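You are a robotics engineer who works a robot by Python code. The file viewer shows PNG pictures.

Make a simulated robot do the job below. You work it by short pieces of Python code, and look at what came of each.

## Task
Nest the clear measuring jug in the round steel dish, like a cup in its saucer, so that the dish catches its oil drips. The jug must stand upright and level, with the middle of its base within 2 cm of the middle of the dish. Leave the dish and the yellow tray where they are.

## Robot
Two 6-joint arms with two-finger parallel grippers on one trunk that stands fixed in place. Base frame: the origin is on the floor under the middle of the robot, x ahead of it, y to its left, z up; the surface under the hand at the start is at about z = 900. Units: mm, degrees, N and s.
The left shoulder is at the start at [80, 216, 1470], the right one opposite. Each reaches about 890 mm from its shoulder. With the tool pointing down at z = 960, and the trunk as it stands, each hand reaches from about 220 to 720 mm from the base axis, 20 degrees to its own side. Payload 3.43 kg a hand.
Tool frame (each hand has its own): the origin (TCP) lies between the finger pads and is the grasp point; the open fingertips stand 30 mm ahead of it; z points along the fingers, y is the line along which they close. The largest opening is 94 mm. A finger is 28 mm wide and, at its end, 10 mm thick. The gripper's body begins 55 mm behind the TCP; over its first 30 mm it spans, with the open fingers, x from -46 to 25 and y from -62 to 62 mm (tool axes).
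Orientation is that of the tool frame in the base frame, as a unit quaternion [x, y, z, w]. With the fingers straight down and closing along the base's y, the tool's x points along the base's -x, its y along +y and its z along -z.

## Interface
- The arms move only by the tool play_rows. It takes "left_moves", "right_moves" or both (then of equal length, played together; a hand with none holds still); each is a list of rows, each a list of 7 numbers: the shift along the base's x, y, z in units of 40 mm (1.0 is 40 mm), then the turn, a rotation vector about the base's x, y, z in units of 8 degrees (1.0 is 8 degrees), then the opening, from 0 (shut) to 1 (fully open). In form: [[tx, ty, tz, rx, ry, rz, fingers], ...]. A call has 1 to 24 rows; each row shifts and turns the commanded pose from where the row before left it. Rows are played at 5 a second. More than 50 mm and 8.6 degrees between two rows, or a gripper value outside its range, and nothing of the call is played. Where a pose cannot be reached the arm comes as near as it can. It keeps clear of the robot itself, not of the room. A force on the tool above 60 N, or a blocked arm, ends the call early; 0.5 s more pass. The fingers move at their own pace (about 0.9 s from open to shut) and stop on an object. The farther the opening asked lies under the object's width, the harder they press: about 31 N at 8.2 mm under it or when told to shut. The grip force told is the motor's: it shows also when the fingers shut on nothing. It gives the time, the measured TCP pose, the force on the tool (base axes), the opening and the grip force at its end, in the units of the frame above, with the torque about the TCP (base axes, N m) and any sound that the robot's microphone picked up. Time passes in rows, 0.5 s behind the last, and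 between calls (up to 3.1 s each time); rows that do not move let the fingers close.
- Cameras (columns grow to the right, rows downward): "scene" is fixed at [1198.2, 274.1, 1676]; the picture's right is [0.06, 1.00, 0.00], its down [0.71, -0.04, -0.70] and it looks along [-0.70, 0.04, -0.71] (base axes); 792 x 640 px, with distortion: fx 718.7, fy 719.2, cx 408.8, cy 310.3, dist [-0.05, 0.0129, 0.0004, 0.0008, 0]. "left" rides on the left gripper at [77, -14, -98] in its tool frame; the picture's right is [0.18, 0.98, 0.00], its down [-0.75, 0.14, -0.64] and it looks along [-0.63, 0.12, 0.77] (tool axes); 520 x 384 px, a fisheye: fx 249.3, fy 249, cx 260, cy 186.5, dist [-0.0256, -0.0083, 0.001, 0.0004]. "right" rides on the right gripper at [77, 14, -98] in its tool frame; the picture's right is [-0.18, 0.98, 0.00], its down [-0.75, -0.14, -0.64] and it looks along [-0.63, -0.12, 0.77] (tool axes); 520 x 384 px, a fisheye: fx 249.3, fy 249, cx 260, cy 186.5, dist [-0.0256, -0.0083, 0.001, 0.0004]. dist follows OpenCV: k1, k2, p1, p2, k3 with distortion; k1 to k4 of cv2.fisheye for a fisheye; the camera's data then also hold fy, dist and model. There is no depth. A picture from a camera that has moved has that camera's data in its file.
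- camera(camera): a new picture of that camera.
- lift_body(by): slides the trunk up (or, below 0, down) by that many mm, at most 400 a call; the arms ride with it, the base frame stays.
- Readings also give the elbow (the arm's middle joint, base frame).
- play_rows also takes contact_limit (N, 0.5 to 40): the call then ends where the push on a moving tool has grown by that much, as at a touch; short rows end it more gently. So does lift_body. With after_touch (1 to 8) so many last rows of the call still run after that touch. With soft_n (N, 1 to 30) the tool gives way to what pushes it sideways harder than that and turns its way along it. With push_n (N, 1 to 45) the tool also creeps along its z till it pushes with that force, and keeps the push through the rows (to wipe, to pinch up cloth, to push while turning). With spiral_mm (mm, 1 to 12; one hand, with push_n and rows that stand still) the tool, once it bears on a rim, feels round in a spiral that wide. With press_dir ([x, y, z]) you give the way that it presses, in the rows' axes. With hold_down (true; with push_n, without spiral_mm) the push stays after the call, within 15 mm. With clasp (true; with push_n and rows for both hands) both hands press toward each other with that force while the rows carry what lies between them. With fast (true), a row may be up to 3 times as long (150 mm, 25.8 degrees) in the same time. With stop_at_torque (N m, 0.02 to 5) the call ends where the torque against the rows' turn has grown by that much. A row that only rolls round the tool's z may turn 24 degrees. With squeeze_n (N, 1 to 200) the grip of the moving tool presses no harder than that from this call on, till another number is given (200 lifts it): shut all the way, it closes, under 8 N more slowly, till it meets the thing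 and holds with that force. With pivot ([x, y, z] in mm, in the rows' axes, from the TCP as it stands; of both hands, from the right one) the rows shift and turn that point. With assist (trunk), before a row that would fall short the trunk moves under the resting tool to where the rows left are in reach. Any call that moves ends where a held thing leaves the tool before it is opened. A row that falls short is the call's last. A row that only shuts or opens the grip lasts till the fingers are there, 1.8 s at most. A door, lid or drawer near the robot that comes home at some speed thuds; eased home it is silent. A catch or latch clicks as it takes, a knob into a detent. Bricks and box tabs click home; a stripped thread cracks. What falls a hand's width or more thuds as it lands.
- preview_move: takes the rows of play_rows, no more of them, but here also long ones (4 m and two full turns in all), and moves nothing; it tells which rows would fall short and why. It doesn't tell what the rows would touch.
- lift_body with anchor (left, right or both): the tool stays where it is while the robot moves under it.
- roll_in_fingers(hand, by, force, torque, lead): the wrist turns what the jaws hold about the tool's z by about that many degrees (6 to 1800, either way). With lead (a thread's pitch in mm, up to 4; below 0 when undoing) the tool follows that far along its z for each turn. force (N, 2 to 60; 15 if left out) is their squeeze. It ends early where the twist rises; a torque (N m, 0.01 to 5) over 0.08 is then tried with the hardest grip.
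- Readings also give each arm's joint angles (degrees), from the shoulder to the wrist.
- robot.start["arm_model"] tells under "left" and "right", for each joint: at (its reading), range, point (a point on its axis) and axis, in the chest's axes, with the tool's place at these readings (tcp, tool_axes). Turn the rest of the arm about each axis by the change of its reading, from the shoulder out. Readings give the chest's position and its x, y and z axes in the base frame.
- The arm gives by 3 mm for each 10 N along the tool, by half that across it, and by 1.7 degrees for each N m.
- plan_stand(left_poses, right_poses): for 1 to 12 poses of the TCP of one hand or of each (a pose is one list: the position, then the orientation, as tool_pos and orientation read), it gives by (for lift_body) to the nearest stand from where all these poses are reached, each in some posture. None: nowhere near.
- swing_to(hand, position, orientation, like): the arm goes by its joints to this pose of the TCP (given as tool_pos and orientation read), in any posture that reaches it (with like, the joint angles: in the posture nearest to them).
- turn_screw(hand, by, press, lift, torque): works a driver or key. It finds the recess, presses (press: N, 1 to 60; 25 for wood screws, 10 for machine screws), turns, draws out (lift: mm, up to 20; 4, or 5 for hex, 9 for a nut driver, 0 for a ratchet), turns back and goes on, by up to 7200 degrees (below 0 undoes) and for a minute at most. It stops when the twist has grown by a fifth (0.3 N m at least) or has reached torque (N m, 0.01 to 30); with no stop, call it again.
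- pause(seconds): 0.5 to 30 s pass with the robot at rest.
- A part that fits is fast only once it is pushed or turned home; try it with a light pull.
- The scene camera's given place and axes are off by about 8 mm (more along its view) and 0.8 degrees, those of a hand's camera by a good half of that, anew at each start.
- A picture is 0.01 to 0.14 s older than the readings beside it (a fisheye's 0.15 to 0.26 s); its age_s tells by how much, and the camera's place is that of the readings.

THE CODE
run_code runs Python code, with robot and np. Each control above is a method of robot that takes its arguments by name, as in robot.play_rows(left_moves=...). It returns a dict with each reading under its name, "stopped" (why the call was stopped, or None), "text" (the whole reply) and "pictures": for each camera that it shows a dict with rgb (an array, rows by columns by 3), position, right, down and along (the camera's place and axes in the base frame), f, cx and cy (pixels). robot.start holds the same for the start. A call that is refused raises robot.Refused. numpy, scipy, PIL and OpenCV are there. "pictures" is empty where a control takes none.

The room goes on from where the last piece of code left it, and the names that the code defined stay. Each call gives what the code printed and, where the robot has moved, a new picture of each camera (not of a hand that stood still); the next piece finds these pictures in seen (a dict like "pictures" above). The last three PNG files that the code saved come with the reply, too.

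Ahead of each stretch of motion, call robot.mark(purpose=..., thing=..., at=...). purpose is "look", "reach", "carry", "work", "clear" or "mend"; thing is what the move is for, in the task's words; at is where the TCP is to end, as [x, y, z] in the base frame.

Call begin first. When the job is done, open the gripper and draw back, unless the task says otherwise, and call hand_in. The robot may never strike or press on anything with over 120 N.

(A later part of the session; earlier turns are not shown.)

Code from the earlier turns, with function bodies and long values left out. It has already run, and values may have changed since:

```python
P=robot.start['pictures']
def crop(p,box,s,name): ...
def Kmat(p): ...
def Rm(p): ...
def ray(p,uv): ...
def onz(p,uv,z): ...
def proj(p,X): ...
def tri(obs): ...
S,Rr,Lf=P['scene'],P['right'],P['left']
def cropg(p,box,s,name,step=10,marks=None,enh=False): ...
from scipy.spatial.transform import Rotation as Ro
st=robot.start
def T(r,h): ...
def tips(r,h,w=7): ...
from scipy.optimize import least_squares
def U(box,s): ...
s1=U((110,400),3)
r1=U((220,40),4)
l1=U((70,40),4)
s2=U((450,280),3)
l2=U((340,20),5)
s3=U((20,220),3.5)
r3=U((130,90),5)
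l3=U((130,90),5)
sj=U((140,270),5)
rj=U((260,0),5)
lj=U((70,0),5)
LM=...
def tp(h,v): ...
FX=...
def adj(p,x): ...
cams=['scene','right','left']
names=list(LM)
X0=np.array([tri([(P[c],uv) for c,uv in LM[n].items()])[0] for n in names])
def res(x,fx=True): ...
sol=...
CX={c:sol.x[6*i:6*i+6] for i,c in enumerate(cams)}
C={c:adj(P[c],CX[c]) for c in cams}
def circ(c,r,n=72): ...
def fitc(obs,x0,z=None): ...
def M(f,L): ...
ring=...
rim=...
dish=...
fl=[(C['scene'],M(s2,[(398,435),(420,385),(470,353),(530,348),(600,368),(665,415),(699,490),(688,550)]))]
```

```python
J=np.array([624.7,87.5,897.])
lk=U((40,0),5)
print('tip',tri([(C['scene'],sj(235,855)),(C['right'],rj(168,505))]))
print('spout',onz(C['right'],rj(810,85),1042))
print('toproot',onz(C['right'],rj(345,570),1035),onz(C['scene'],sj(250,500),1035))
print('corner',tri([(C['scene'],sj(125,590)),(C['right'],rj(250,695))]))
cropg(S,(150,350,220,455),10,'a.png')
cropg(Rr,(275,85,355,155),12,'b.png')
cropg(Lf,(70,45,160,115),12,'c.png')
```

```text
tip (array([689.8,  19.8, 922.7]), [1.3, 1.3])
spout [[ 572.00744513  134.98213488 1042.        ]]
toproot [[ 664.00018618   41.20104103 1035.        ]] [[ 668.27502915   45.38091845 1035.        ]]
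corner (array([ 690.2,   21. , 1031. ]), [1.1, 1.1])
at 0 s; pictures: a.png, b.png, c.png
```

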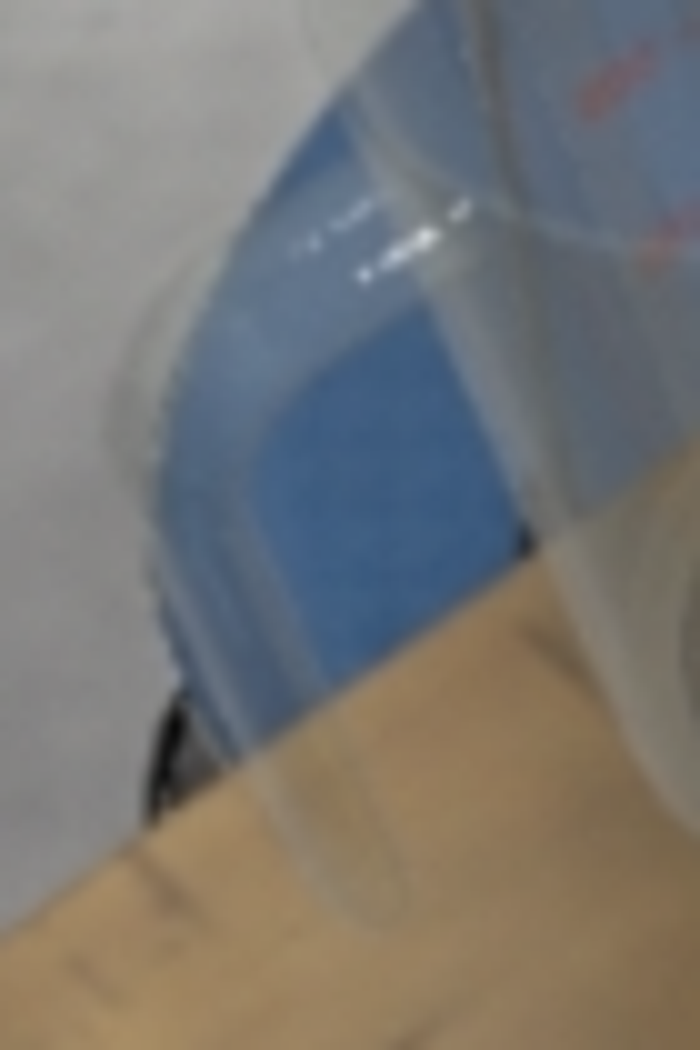

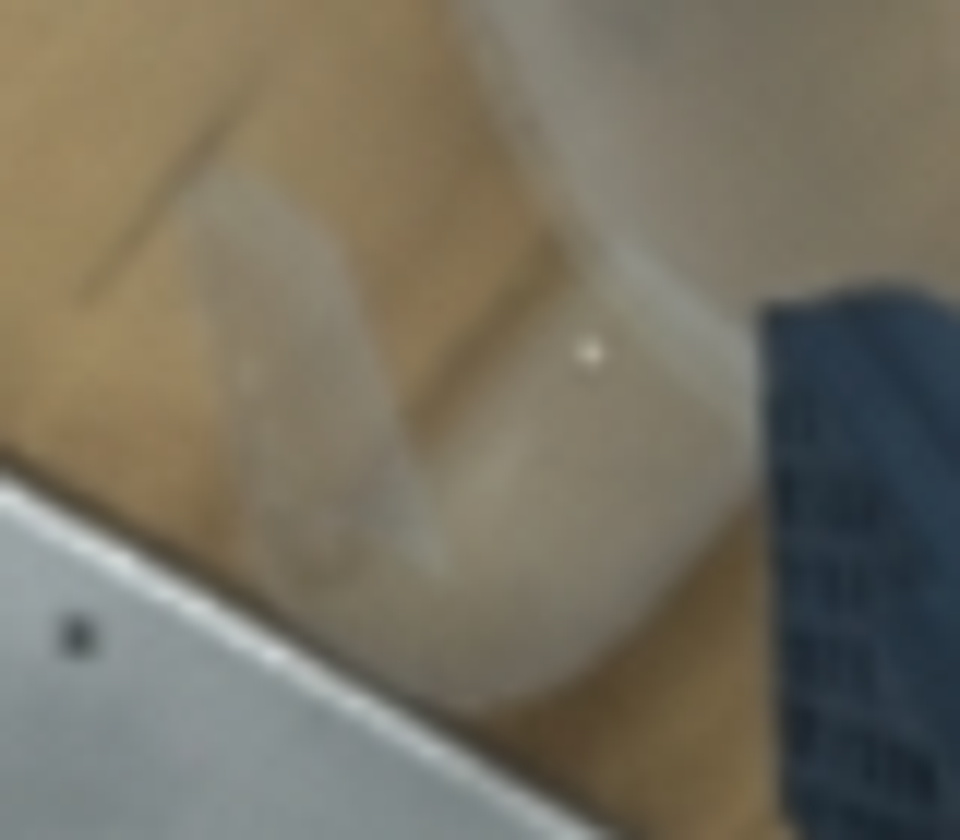

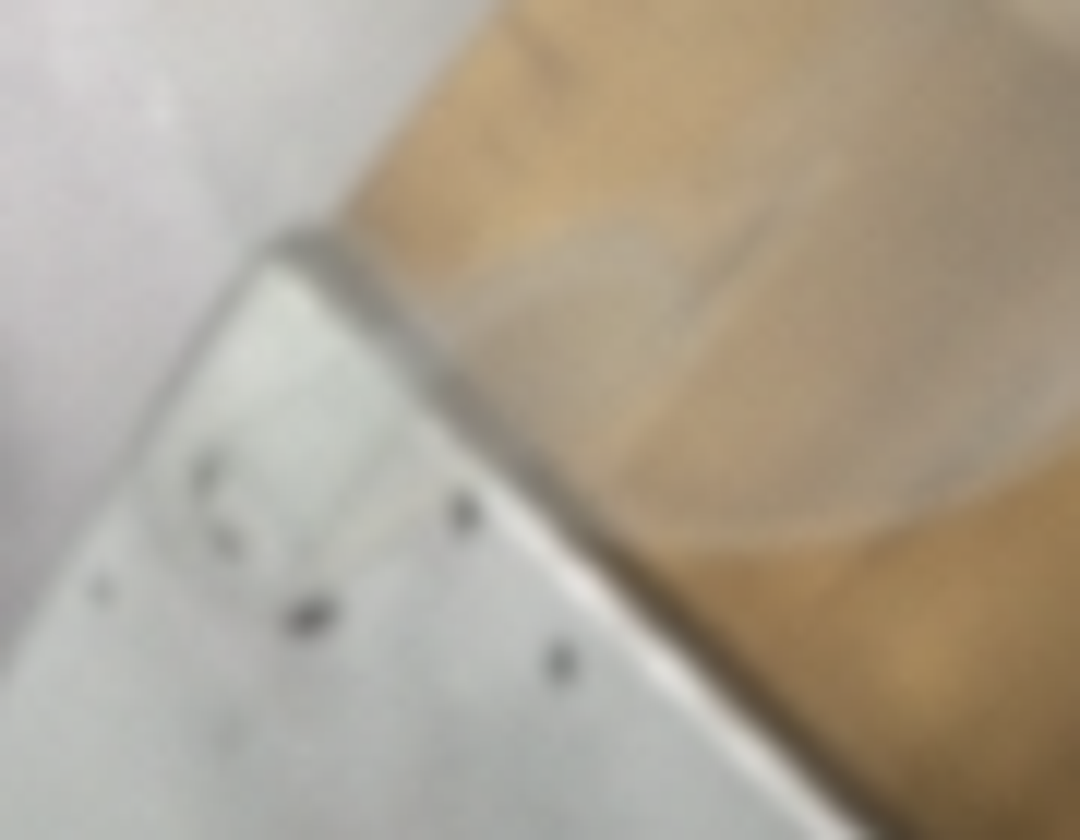

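```python
def hpts(J,phi,w=10,path=((58,1031),(70,1032),(82,1031),(91,1025),(96,1012),(96,990),(95,960),(94,925))):
    e=np.array([np.cos(np.radians(phi)),np.sin(np.radians(phi)),0]);t=np.array([-e[1],e[0],0])
    return [np.array([J+e*r+t*s+[0,0,z-897] for r,z in path]) for s in(-w,0,w)]
H=hpts(J,-45.5)
def mk(p,H): return [(c,proj(p,h)) for c,h in zip(('red','lime','cyan'),H)]
cropg(S,(150,350,220,455),10,'a.png',marks=mk(C['scene'],H))
cropg(Rr,(275,85,355,155),12,'b.png',marks=mk(C['right'],H))
cropg(Lf,(70,45,160,115),12,'c.png',marks=mk(C['left'],H))
R0=Ro.from_quat([0,1,0,0])
def Q(yaw): return (Ro.from_euler('z',yaw,degrees=True)*R0).as_quat()
def e_(a): return np.array([np.cos(np.radians(a)),np.sin(np.radians(a)),0])
D=np.array([691.6,582.8,906])
g=J+e_(-45.5)*88; g[2]=1010
for a in (-45.5,-75,-90,-105,-120,-135,-150):
    d=D+e_(a)*88; d[2]=1019
    poses=[list(g)+list(Q(-45.5)),list(g+[0,0,80])+list(Q(-45.5)),list(d+[0,0,70])+list(Q(a)),list(d)+list(Q(a))]
    r=robot.plan_stand(left_poses=poses); print(a,d.round(),r['text'])
```

```text
-45.5 [ 753.  520. 1019.] by: None
-75 [ 714.  498. 1019.] by: None
-90 [ 692.  495. 1019.] by: None
-105 [ 669.  498. 1019.] by: None
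-120 [ 648.  507. 1019.] by: None
-135 [ 629.  521. 1019.] by: None
-150 [ 615.  539. 1019.] by: None
at 0 s; pictures: scene, a.png, b.png, c.png
```

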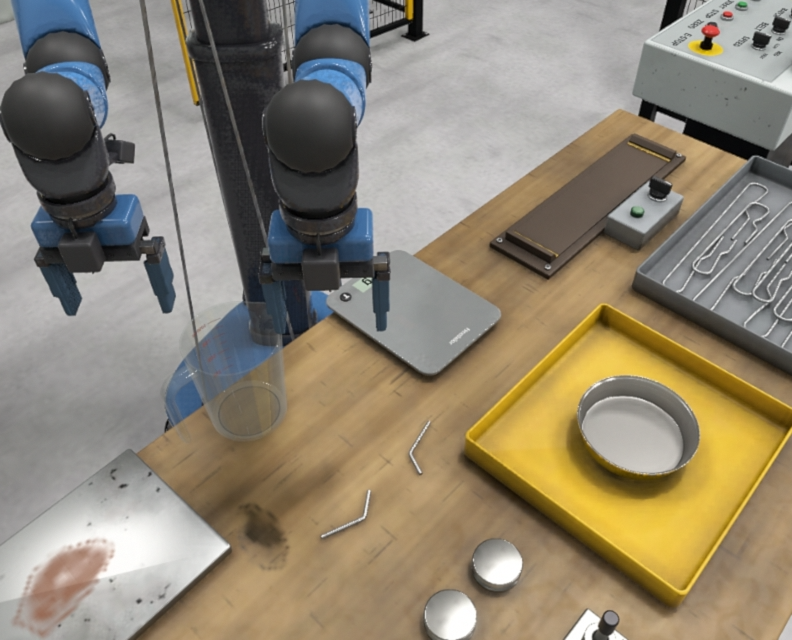

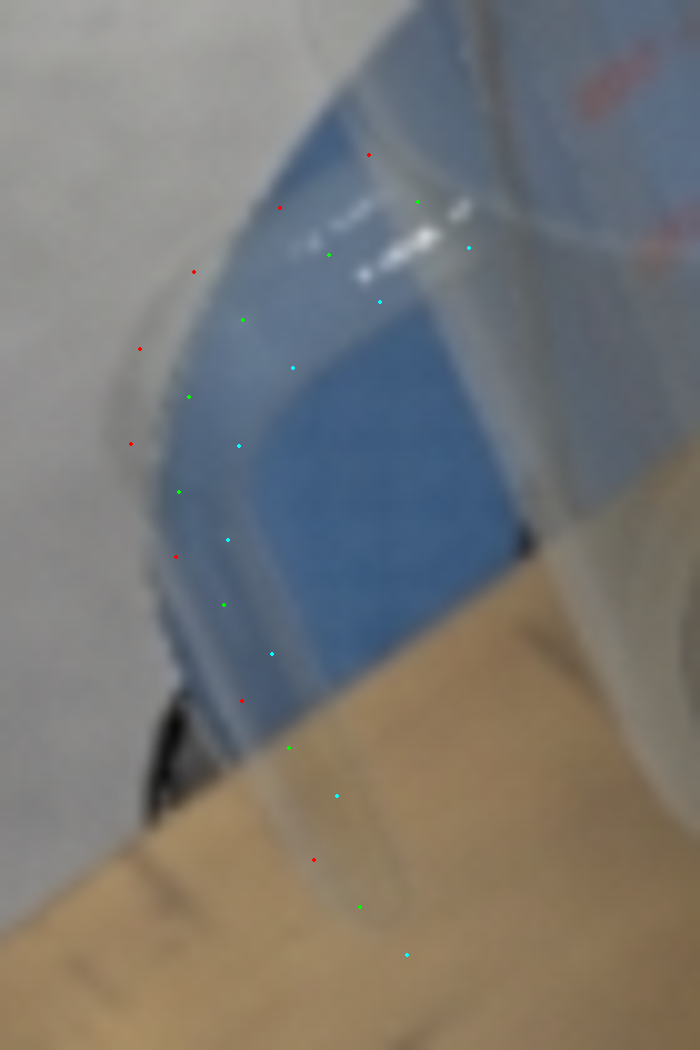

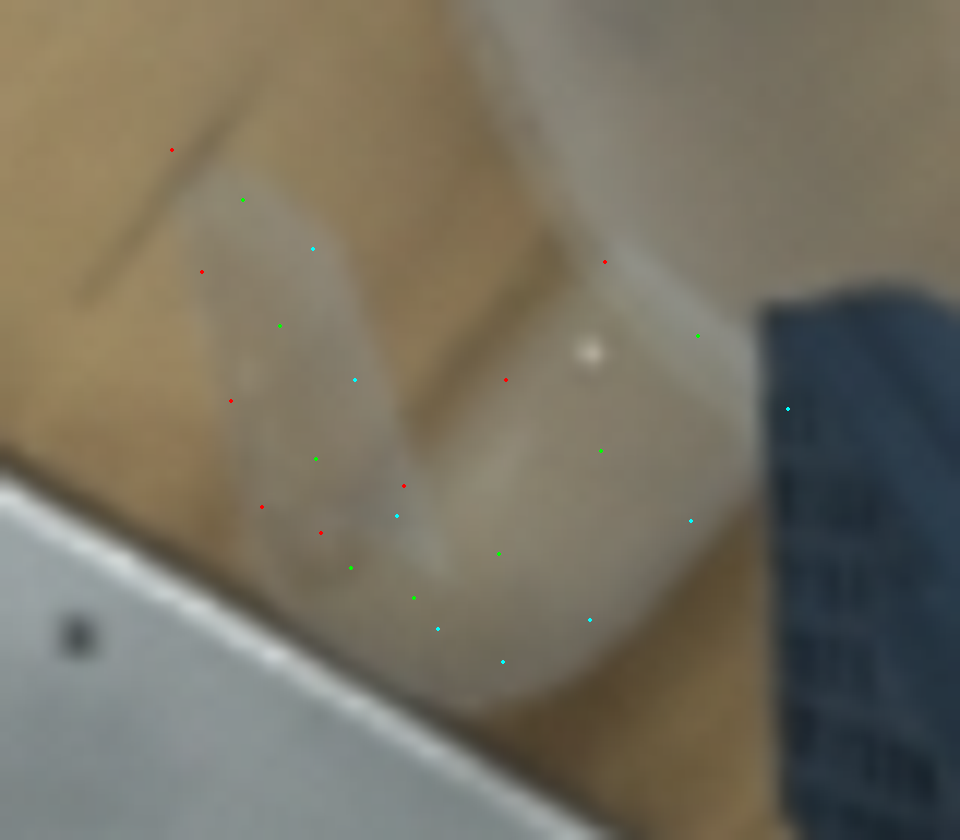

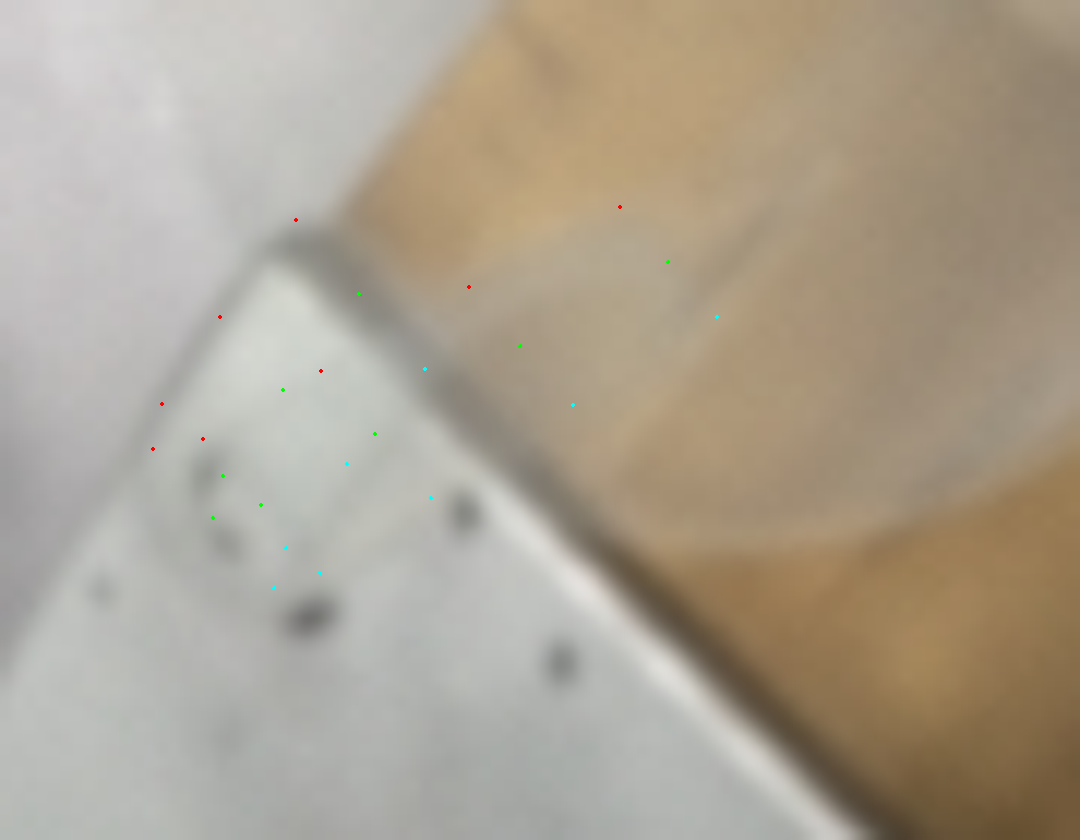

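```python
def ps(poses,rp=None):
    kw=dict(left_poses=[list(map(float,p)) for p in poses])
    if rp: kw['right_poses']=rp
    return robot.plan_stand(**kw)['text']
print('grasp',ps([list(g)+list(Q(-45.5))]), ps([list(g+[0,0,80])+list(Q(-45.5))]))
print('grasp flipped',ps([list(g)+list(Q(134.5))]), ps([list(g+[0,0,80])+list(Q(134.5))]))
for a in (-75,-90,-105,-120,-135,-150):
    d=D+e_(a)*88; d[2]=1019
    print(a,ps([list(d)+list(Q(a))]),ps([list(d+[0,0,70])+list(Q(a))]),'|',ps([list(d)+list(Q(a+180))]),ps([list(d+[0,0,70])+list(Q(a+180))]))
AM=st['arm_model']
def fk(h,q,chest=None):
    m=AM[h];R=np.eye(3);t=np.zeros(3);pts=[]
    for i in range(7):
        ax=np.array(m['axis'][i]);pt=np.array(m['point'][i])
        pts.append(R@pt+t)
        if np.linalg.norm(ax)<.5: continue
        Ri=Ro.from_rotvec(ax/np.linalg.norm(ax)*np.radians(q[i]-m['at'][i])).as_matrix()
        t=R@(pt-Ri@pt)+t;R=R@Ri
    c=np.array(st['chest position'] if chest is None else chest)
    return R@m['tcp']+t+c,R@np.array(m['tool_axes']).T,np.array(pts)+c
def ik(h,p,Rt,q0,dz=0):
    m=AM[h];idx=[0,1,3,4,5,6];lo=np.array(m['range'])[idx,0];hi=np.array(m['range'])[idx,1]
    ch=np.array(st['chest position'])+[0,0,dz]
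    def full(x): q=np.zeros(7);q[idx]=x;return q
    def f(x):
        a,R,_=fk(h,full(x),ch);return np.r_[a-p,200*Ro.from_matrix(R@Rt.T).as_rotvec()]
    s=least_squares(f,np.clip(np.array(q0)[idx],lo+.01,hi-.01),bounds=(lo,hi));return full(s.x).round(1),round(float(np.linalg.norm(s.fun)),1)
def RM(y): return Ro.from_quat(Q(y)).as_matrix()
q0=st['left_joint angles']
for dz in (0,-50,-100):
    print(dz,'g',ik('left',g,RM(-45.5),q0,dz),ik('left',g+[0,0,80],RM(-45.5),q0,dz))
    for a in (-105,-120,-135):
        d=D+e_(a)*88; d[2]=1019
        print(dz,a,ik('left',d,RM(a),q0,dz),ik('left',d+[0,0,70],RM(a),q0,dz))
```

```text
grasp by: None by: None
grasp flipped by: None by: None
-75 by: None by: None | by: None by: None
-90 by: None by: None | by: None by: None
-105 by: None by: None | by: None by: None
-120 by: -200.0 by: -100.0 | by: -200.0 by: -100.0
-135 by: -100.0 by: -100.0 | by: -100.0 by: -100.0
-150 by: None by: None | by: -100.0 by: -100.0
0 g (array([-17.4,  62.3,   0. ,  12.5,   0. , -74.8, -28.1]), 0.3) (array([-17.4,  54.2,   0. ,  43.8,   0. , -98. , -28.1]), 0.0)
0 -105 (array([  25.7,   63.3,    0. ,   12.5,   -0. ,  -73.9, -130.7]), 10.0) (array([  25.7,   61.1,    0. ,   29.6,   -0. ,  -90.7, -130.7]), 0.0)
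0 -120 (array([  27.3,   61.7,    0. ,   15.5,   -0. ,  -77.2, -147.2]), 0.0) (array([  27.3,   55.1,    0. ,   41.8,   -0. ,  -96.9, -147.3]), 0.0)
0 -135 (array([  29.1,   54.1,    0. ,   31.2,   -0. ,  -85.3, -164.1]), 0.0) (array([  29.1,   52.3,    0. ,   47.3,   -0. ,  -99.6, -164.1]), 0.0)
-50 g (array([-17.4,  54.4,   0. ,  37.9,   0. , -92.3, -28.1]), 0.0) (array([ -17.4,   55.4,    0. ,   50.3,    0. , -105.7,  -28.1]), 0.0)
-50 -105 (array([  25.7,   63.2,    0. ,   21.5,   -0. ,  -84.8, -130.7]), 0.0) (array([  25.7,   60.7,    0. ,   39.5,   -0. , -100.2, -130.7]), 0.0)
-50 -120 (array([  27.3,   55.3,    0. ,   37.8,   -0. ,  -93.1, -147.3]), 0.0) (array([  27.3,   56.2,    0. ,   48.6,   -0. , -104.8, -147.3]), 0.0)
-50 -135 (array([  29.1,   52.2,    0. ,   44. ,   -0. ,  -96.2, -164.1]), 0.0) (array([  29.1,   53.8,    0. ,   53.4,   -0. , -107.2, -164.1]), 0.0)
-100 g (array([ -17.4,   54.5,    0. ,   46.8,    0. , -101.3,  -28.1]), 0.0) (array([ -17.4,   58.1,    0. ,   54.1,    0. , -112.2,  -28.1]), 0.0)
-100 -105 (array([  25.7,   60.4,    0. ,   36.4,   -0. ,  -96.8, -130.7]), 0.0) (array([  25.7,   62.6,    0. ,   44.5,   -0. , -107.1, -130.7]), 0.0)
-100 -120 (array([  27.3,   55.5,    0. ,   46.3,   -0. , -101.8, -147.3]), 0.0) (array([  27.2,   58.7,    0. ,   52.7,   -0. , -111.3, -147.3]), 0.0)
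-100 -135 (array([  29.1,   53. ,    0. ,   51.3,   -0. , -104.3, -164.1]), 0.0) (array([  29.1,   56.5,    0. ,   57. ,   -0. , -113.6, -164.1]), 0.0)
at 0 s; pictures: scene
```

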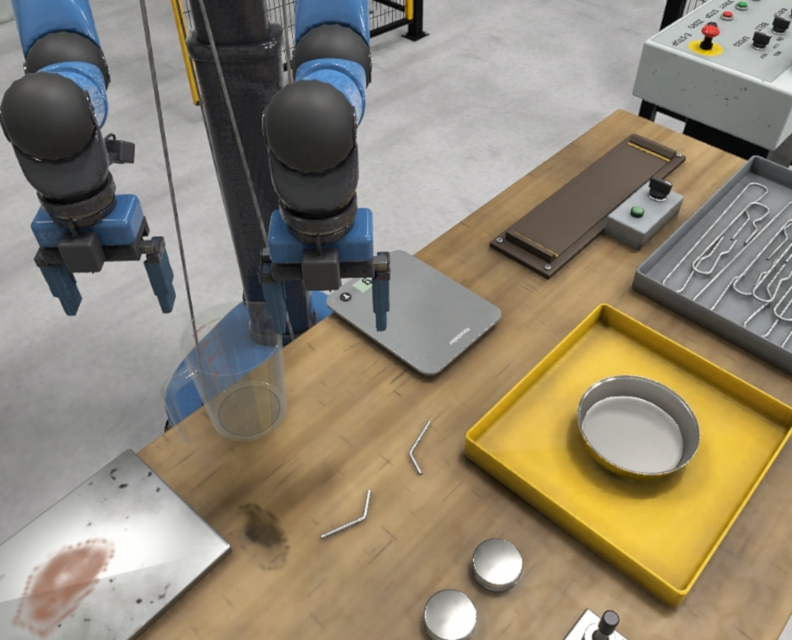

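```python
def ease(n):
    t=np.arange(1,n+1)/n; return 0.5*(t*t*(3-2*t))+0.5*(0.5-0.5*np.cos(np.pi*t))
def rows_from(p0,R0_,poses,ops):
    out=[];p=np.array(p0,float);R=R0_
    for (q,Rq),o in zip(poses,ops):
        out.append([*((np.array(q)-p)/40),*(np.degrees(Ro.from_matrix(Rq@R.T).as_rotvec())/8),float(o)]);p=np.array(q,float);R=Rq
    return [[float(v) for v in r] for r in out]
def slerp(Ra,Rb,s): return Ro.from_rotvec(Ro.from_matrix(Rb@Ra.T).as_rotvec()*s).as_matrix()@Ra
def line(r,h,p1,R1,n,o0,o1):
    p0,Ra=T(r,h);ss=ease(n)
    return rows_from(p0,Ra,[(p0+(np.array(p1)-p0)*s,slerp(Ra,R1,s)) for s in ss],o0+(o1-o0)*ss)
G=J+e_(-45.5)*91; G[2]=1005
robot.mark(purpose='reach',thing='clear measuring jug',at=[float(G[0]),float(G[1]),1005.])
r=robot.lift_body(by=-50); print(r['text'])
pre=G.copy(); pre[2]=1085
n=10
Lm=line(r,'left',pre,RM(-45.5),n,1,0.6)
Rmv=line(r,'right',[676,-195,1095],RM(0),7,1,1)+[[0,0,0,0,0,0,1]]*3
print(robot.preview_move(left_moves=Lm,right_moves=Rmv)['text'])
```

```text
t: 1.2
left_tool_pos: [682.8, 215.9, 1105.0]
left_orientation: [-0.001, 1.0, 0.0, -0.001]
left_ft_force: [-0.2, 0.1, -0.6]
left_ft_torque: [0.0, 0.02, 0.0]
left_opening: 94.0
left_grip_force: 0.1
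left_joint angles: [0.0, 49.2, 0.0, 65.5, 0.0, -114.7, 0.0]
left_elbow: [378.9, 215.1, 1212.5]
right_tool_pos: [639.2, -18.0, 1096.0]
right_orientation: [0.0, 1.0, -0.001, 0.001]
right_ft_force: [0.9, 0.6, 0.5]
right_ft_torque: [0.0, 0.01, 0.0]
right_opening: 94.1
right_grip_force: 0.1
right_joint angles: [-19.5, 46.8, 0.0, 68.4, 0.0, -115.1, 19.5]
right_elbow: [352.8, -118.2, 1198.5]
trunk travel left (down, up): [-751.0, 89.0]
chest position: [0.6, -0.5, 1419.3]
chest axes: [[1.0, 0.0, 0.0], [0.0, 1.0, 0.0], [0.0, 0.0, 1.0]]
right hand would fall short: row 2 (row 2: joint 5 at its end (1 is at the shoulder); short by 9.0 mm and 0.0 degrees; another posture of the arm reaches the last pose; with assist the robot looks for a place from which the rows are in reach)
at 1 s; pictures: scene, right, left
```

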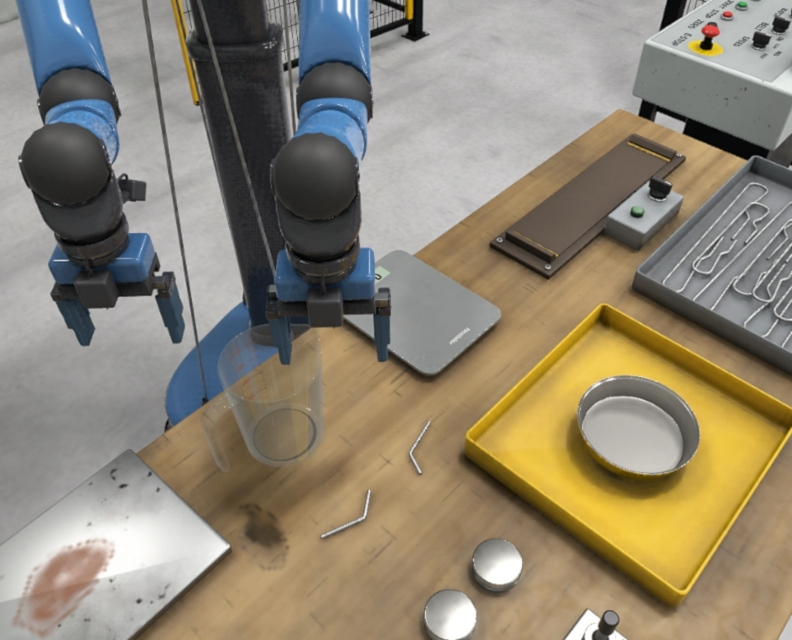

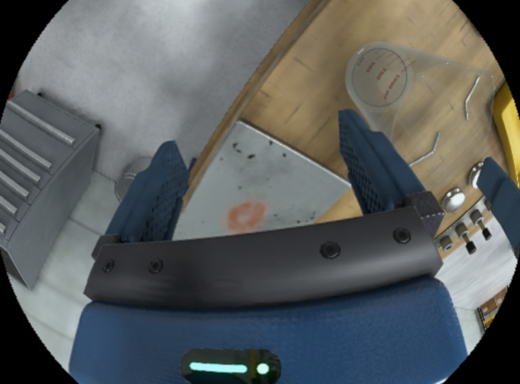

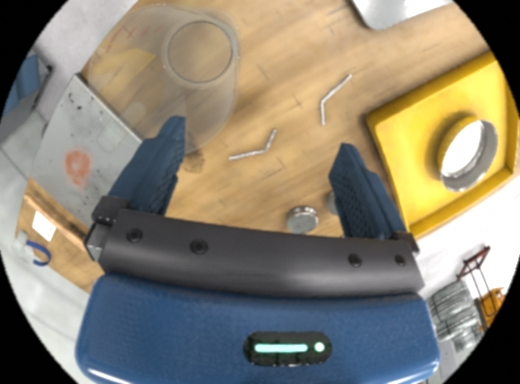

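```python
P1={k:v for k,v in seen.items()}
P2={c:robot.camera(camera=c)['pictures'][c] for c in cams}
for c in cams: print(c,np.abs(P1[c]['rgb'].astype(float)-P2[c]['rgb']).mean(),P2[c]['position'])
C2={c:adj(P2[c],CX[c]) for c in cams}
cropg(P2['scene'],(170,300,360,500),5,'a.png')
cropg(P2['right'],(320,20,520,190),5,'b.png')
cropg(P2['left'],(70,0,270,180),5,'c.png')
```

```text
scene 0.7992443970959596 [1198.2  274.1 1676. ]
right 3.7937333066239316 [ 561.5   -3.4 1192.8]
left 2.8107188167735044 [ 605.5  200.7 1203.1]
at 1 s; pictures: a.png, b.png, c.png
```

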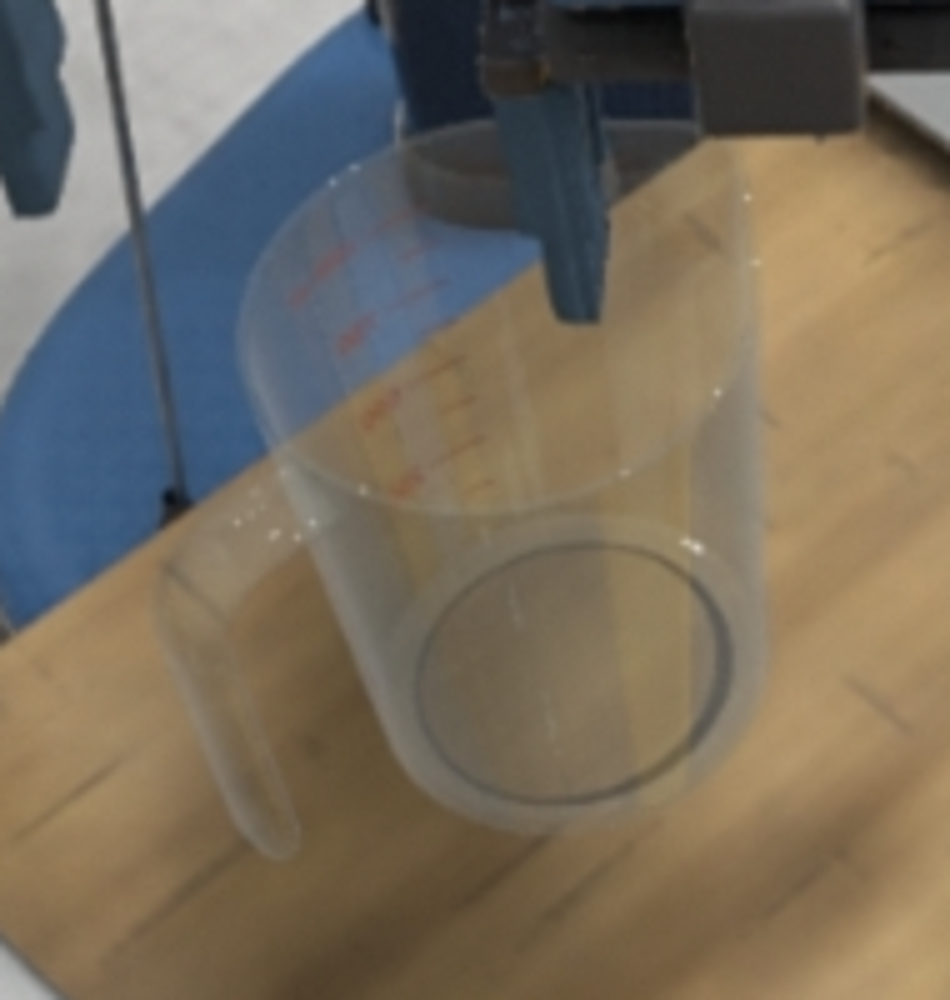

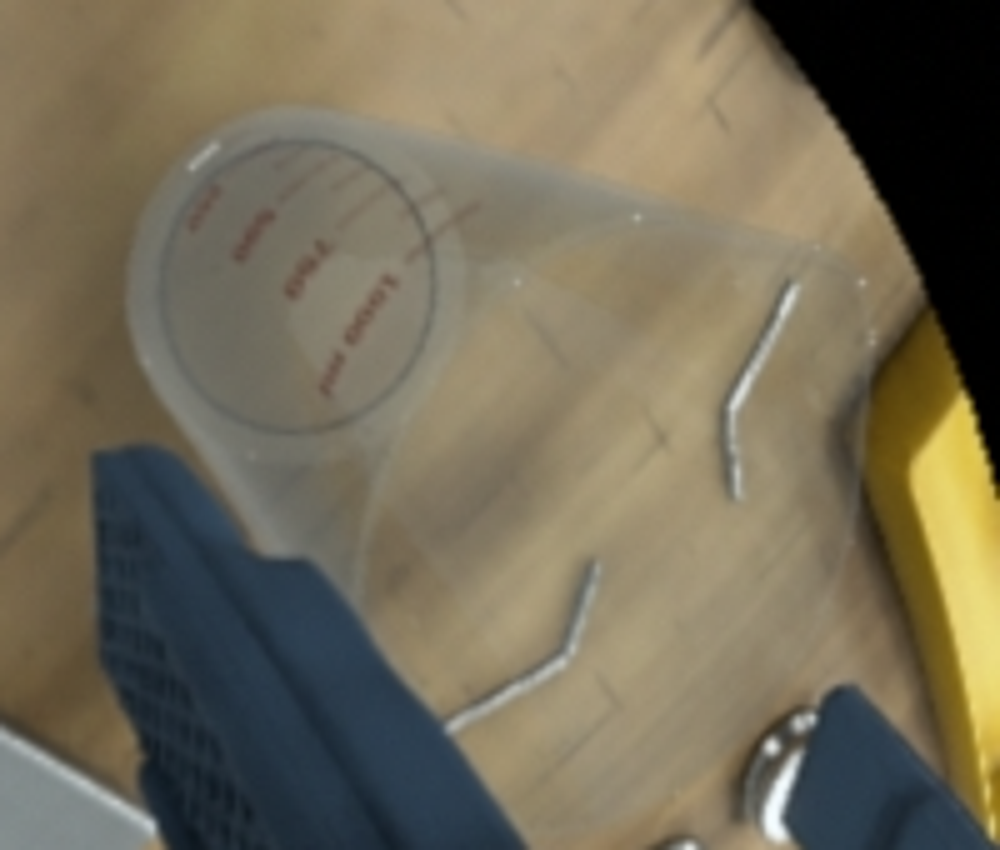

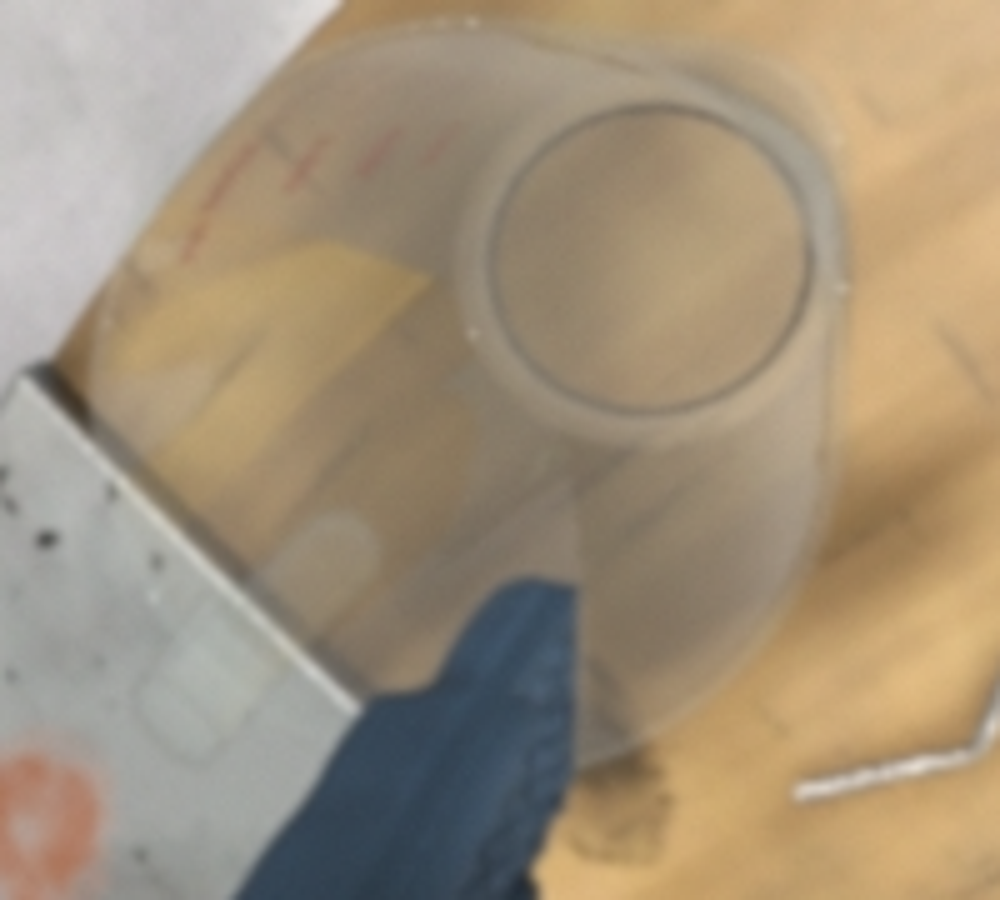

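```python
sa=U((170,300),5);ra=U((320,20),5);la=U((70,0),5)
ring=[(C2['scene'],M(sa,[(418,685),(450,605),(520,557),(595,544),(680,572),(726,655),(700,735),(630,790),(550,802),(460,770)])),
(C2['right'],M(ra,[(305,142),(390,175),(436,280),(400,380),(295,433),(200,395),(163,290),(205,190)])),
(C2['left'],M(la,[(492,260),(540,150),(655,105),(770,150),(811,255),(770,360),(650,413),(540,370)]))]
print('ring',fitc(ring,[660,130,900,40]))
rim=[(C2['scene'],M(sa,[(238,345),(262,255),(333,182),(400,143),(480,122),(275,440),(362,492),(460,514),(560,500),(624,473),(717,392)])),
(C2['right'],M(ra,[(517,282),(440,350),(385,450),(360,560),(850,545),(820,620),(680,790)])),
(C2['left'],M(la,[(440,22),(330,45),(180,190),(105,320),(640,750),(730,685),(810,560),(830,440)]))]
print('rim',fitc(rim,[660,130,1040,59]))
print('tip',tri([(C2['scene'],sa(275,848)),(C2['left'],la(345,535))]))
print('corner',onz(C2['left'],la(175,735),1022),onz(C2['scene'],sa(185,600),1025))
print('wire check',tri([(C2['scene'],LM['w2b']['scene']),(C2['right'],ra(568,655)),(C2['left'],la(980,752))]))
dm=[('red',proj(C2['scene'],circ([691.6,582.8,939.4],74.7)))]
cropg(P2['scene'],(560,360,720,490),6,'a.png',marks=dm)
cropg(P2['left'],(420,100,520,210),8,'b.png',marks=[('red',proj(C2['left'],circ([691.6,582.8,939.4],74.7)))])
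```

```text
ring (array([662.7, 135.5, 894.9,  40.6]), np.float64(1.39))
rim (array([ 662.6,  135.9, 1041.2,   59.1]), np.float64(1.46))
tip (array([731.9,  70.2, 926.1]), [4.7, 4.7])
corner [[ 732.83151024   68.74486196 1022.        ]] [[ 731.73585107   72.82088641 1025.        ]]
wire check (array([786.7, 241.7, 900.3]), [0.8, 1.7, 1.1])
at 1 s; pictures: a.png, b.png
```

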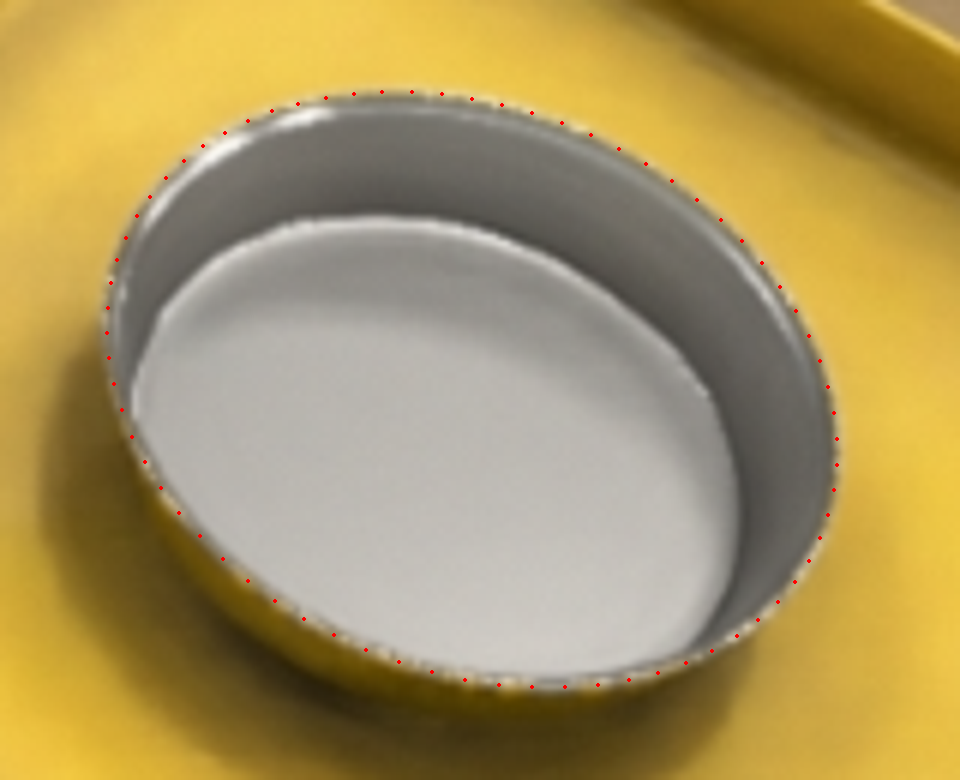

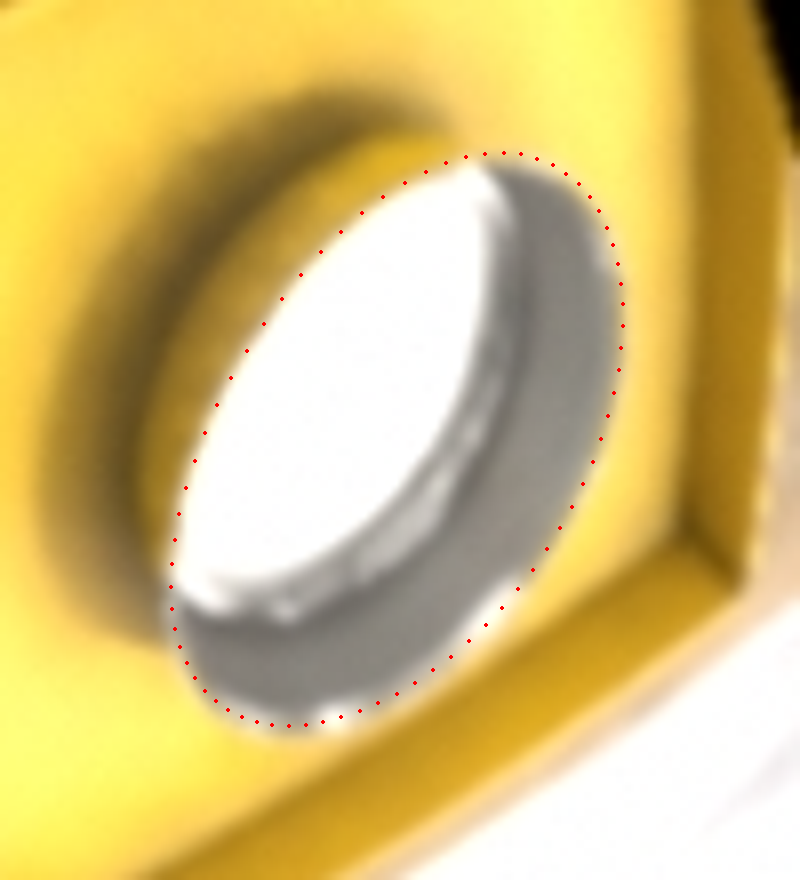

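```python
J=np.array([662.7,135.7,897.]);phi=-43.
def RG(yaw,tau):
    # wrist leans toward the jug's axis by tau
    return RM(yaw)@Ro.from_euler('y',-tau,degrees=True).as_matrix()
print(RG(phi,6)[:,2])
G=J+e_(phi)*92; G[2]=1005
for tau in (0,4,6):
    print(tau,'pre',ik('left',G+[0,0,80],RG(phi,tau),q0,-50),'grasp',ik('left',G,RG(phi,tau),q0,-130))
    for a in (-115,-125,-135):
        d=D+e_(a)*92; d[2]=1012
        print('  ',a,ik('left',d,RG(a,tau),q0,-130),ik('left',d+[0,0,65],RG(a,tau),q0,-130))
for tau in (0,4):
    Lm=line(r,'left',G+[0,0,82],RG(phi,tau),9,1,0.6)
    Rmv=line(r,'right',[692,-135,1096],RM(0),6,1,1)+[[0,0,0,0,0,0,1]]*3
    print(tau,robot.preview_move(left_moves=Lm,right_moves=Rmv)['text'])
```

```text
[ 0.07644728 -0.07128824 -0.9945219 ]
0 pre (array([-12.3,  65.8,   0. ,  28.2,   0. , -94. , -30.7]), 0.0) grasp (array([-12.3,  65.8,   0. ,  28.2,   0. , -94. , -30.7]), 0.0)
   -115 (array([  26.5,   56.6,    0. ,   48.2,   -0. , -104.9, -141.5]), 0.0) (array([  26.5,   60.2,    0. ,   52.9,   -0. , -113.1, -141.5]), 0.0)
   -125 (array([  27.7,   54.4,    0. ,   52.7,   -0. , -107.1, -152.7]), 0.0) (array([  27.7,   58.3,    0. ,   56.7,   -0. , -115. , -152.7]), 0.7)
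   -135 (array([  29. ,   53. ,    0. ,   55.4,   -0. , -108.5, -164. ]), 0.0) (array([  29. ,   57.6,    0. ,   57.7,   -0. , -115. , -164. ]), 5.9)
4 pre (array([-11.6,  60.4,   0. ,  39.2,   2.1, -96.2, -31.1]), 0.0) grasp (array([-11.6,  60.4,   0. ,  39.2,   2.1, -96.2, -31.1]), 0.0)
   -115 (array([  27.3,   59.9,    0. ,   41.5,    2.5, -104.6, -141.7]), 0.0) (array([  27.3,   62.9,    0. ,   47. ,    2.6, -113.1, -141.3]), 0.0)
   -125 (array([  28.3,   57.7,    0. ,   46. ,    1.9, -107.2, -152.8]), 0.0) (array([  28.3,   61.5,    0. ,   50. ,    2. , -115. , -152.5]), 1.9)
   -135 (array([  29.4,   56.4,    0. ,   48.7,    1.1, -108.9, -164.1]), 0.0) (array([  29.4,   61.4,    0. ,   49.8,    1.2, -115. , -163.9]), 7.4)
6 pre (array([-11.3,  58.4,   0. ,  43.1,   3.2, -96.4, -31.2]), 0.0) grasp (array([-11.3,  58.4,   0. ,  43.1,   3.2, -96.4, -31.2]), 0.0)
   -115 (array([  27.6,   61.8,    0. ,   37.4,    3.7, -104. , -141.9]), 0.0) (array([  27.6,   64.5,    0. ,   43.6,    3.9, -112.9, -141.3]), 0.0)
   -125 (array([  28.6,   59.6,    0. ,   42. ,    2.8, -107. , -152.9]), 0.0) (array([  28.6,   63.1,    0. ,   46.5,    2.9, -115. , -152.4]), 1.6)
   -135 (array([  29.6,   58.3,    0. ,   44.7,    1.7, -108.8, -164.1]), 0.0) (array([  29.6,   63.3,    0. ,   45.7,    1.8, -115. , -163.9]), 7.0)
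0 every row is in reach
4 every row is in reach
at 1 s; pictures: scene
```

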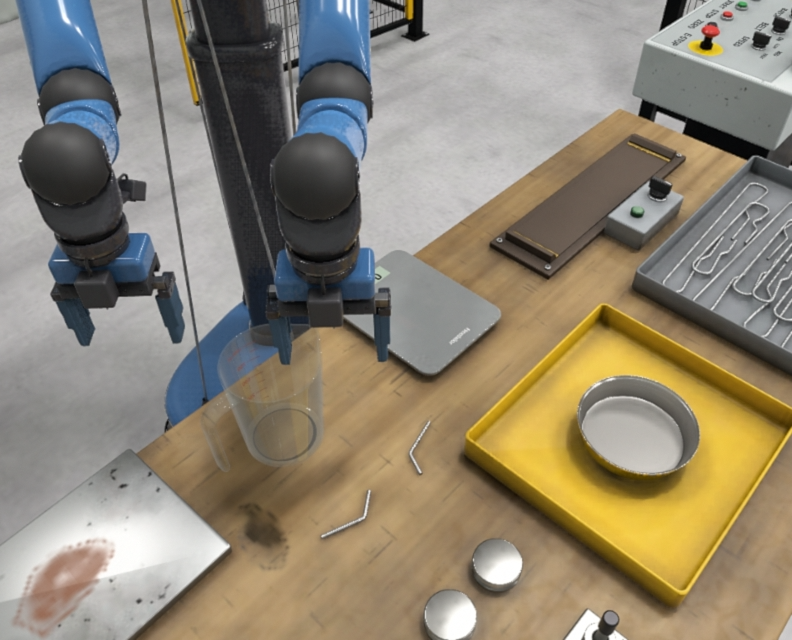

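```python
robot.mark(purpose='reach',thing='clear measuring jug',at=[float(v) for v in G])
Lm=line(r,'left',G+[0,0,82],RM(phi),9,1,0.6)
Rmv=line(r,'right',[692,-135,1096],RM(0),6,1,1)+[[0,0,0,0,0,0,1]]*3
r=robot.play_rows(left_moves=Lm,right_moves=Rmv); print(r['text'])
def shots(cs=cams):
    Pn={c:robot.camera(camera=c)['pictures'][c] for c in cs}
    return {c:adj(Pn[c],CX[c]) for c in cs}
C3=shots()
def jm(p,J,phi): return mk(p,hpts(J,phi))+[('yellow',proj(p,circ(J,40.7,36))),('yellow',proj(p,circ(J+[0,0,145],59,48)))]
cropg(C3['left'],(130,0,400,240),4,'a.png',marks=jm(C3['left'],J,phi))
cropg(C3['scene'],(150,300,360,500),5,'b.png',marks=jm(C3['scene'],J,phi))
cropg(C3['left'],(130,0,400,240),4,'c.png')
```

```text
t: 4.3
left_tool_pos: [730.3, 72.7, 1085.7]
left_orientation: [0.367, 0.93, 0.0, 0.002]
left_ft_force: [-0.6, 0.1, 0.1]
left_ft_torque: [0.02, -0.02, 0.03]
left_opening: 56.2
left_grip_force: 0.0
left_joint angles: [-12.4, 65.6, 0.0, 28.7, 0.0, -94.1, -30.7]
left_elbow: [420.4, 141.0, 1299.8]
right_tool_pos: [691.2, -135.2, 1094.4]
right_orientation: [0.0, 1.0, -0.001, 0.0]
right_ft_force: [-0.3, -0.4, -0.1]
right_ft_torque: [-0.05, 0.01, 0.03]
right_opening: 94.1
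right_grip_force: 0.1
right_joint angles: [-7.5, 51.2, 0.0, 59.5, 0.0, -110.6, 7.5]
right_elbow: [382.7, -177.7, 1220.3]
left joints allow a turn about the tool's z of: [140.0, -200.0]
right joints allow a turn about the tool's z of: [160.0, -180.0]
trunk travel left (down, up): [-751.0, 89.0]
chest position: [1.0, -0.5, 1419.2]
chest axes: [[1.0, 0.0, -0.0004], [0.0, 1.0, 0.0], [0.0004, 0.0, 1.0]]
at 4 s; pictures: scene, right, left, a.png, b.png, c.png
```

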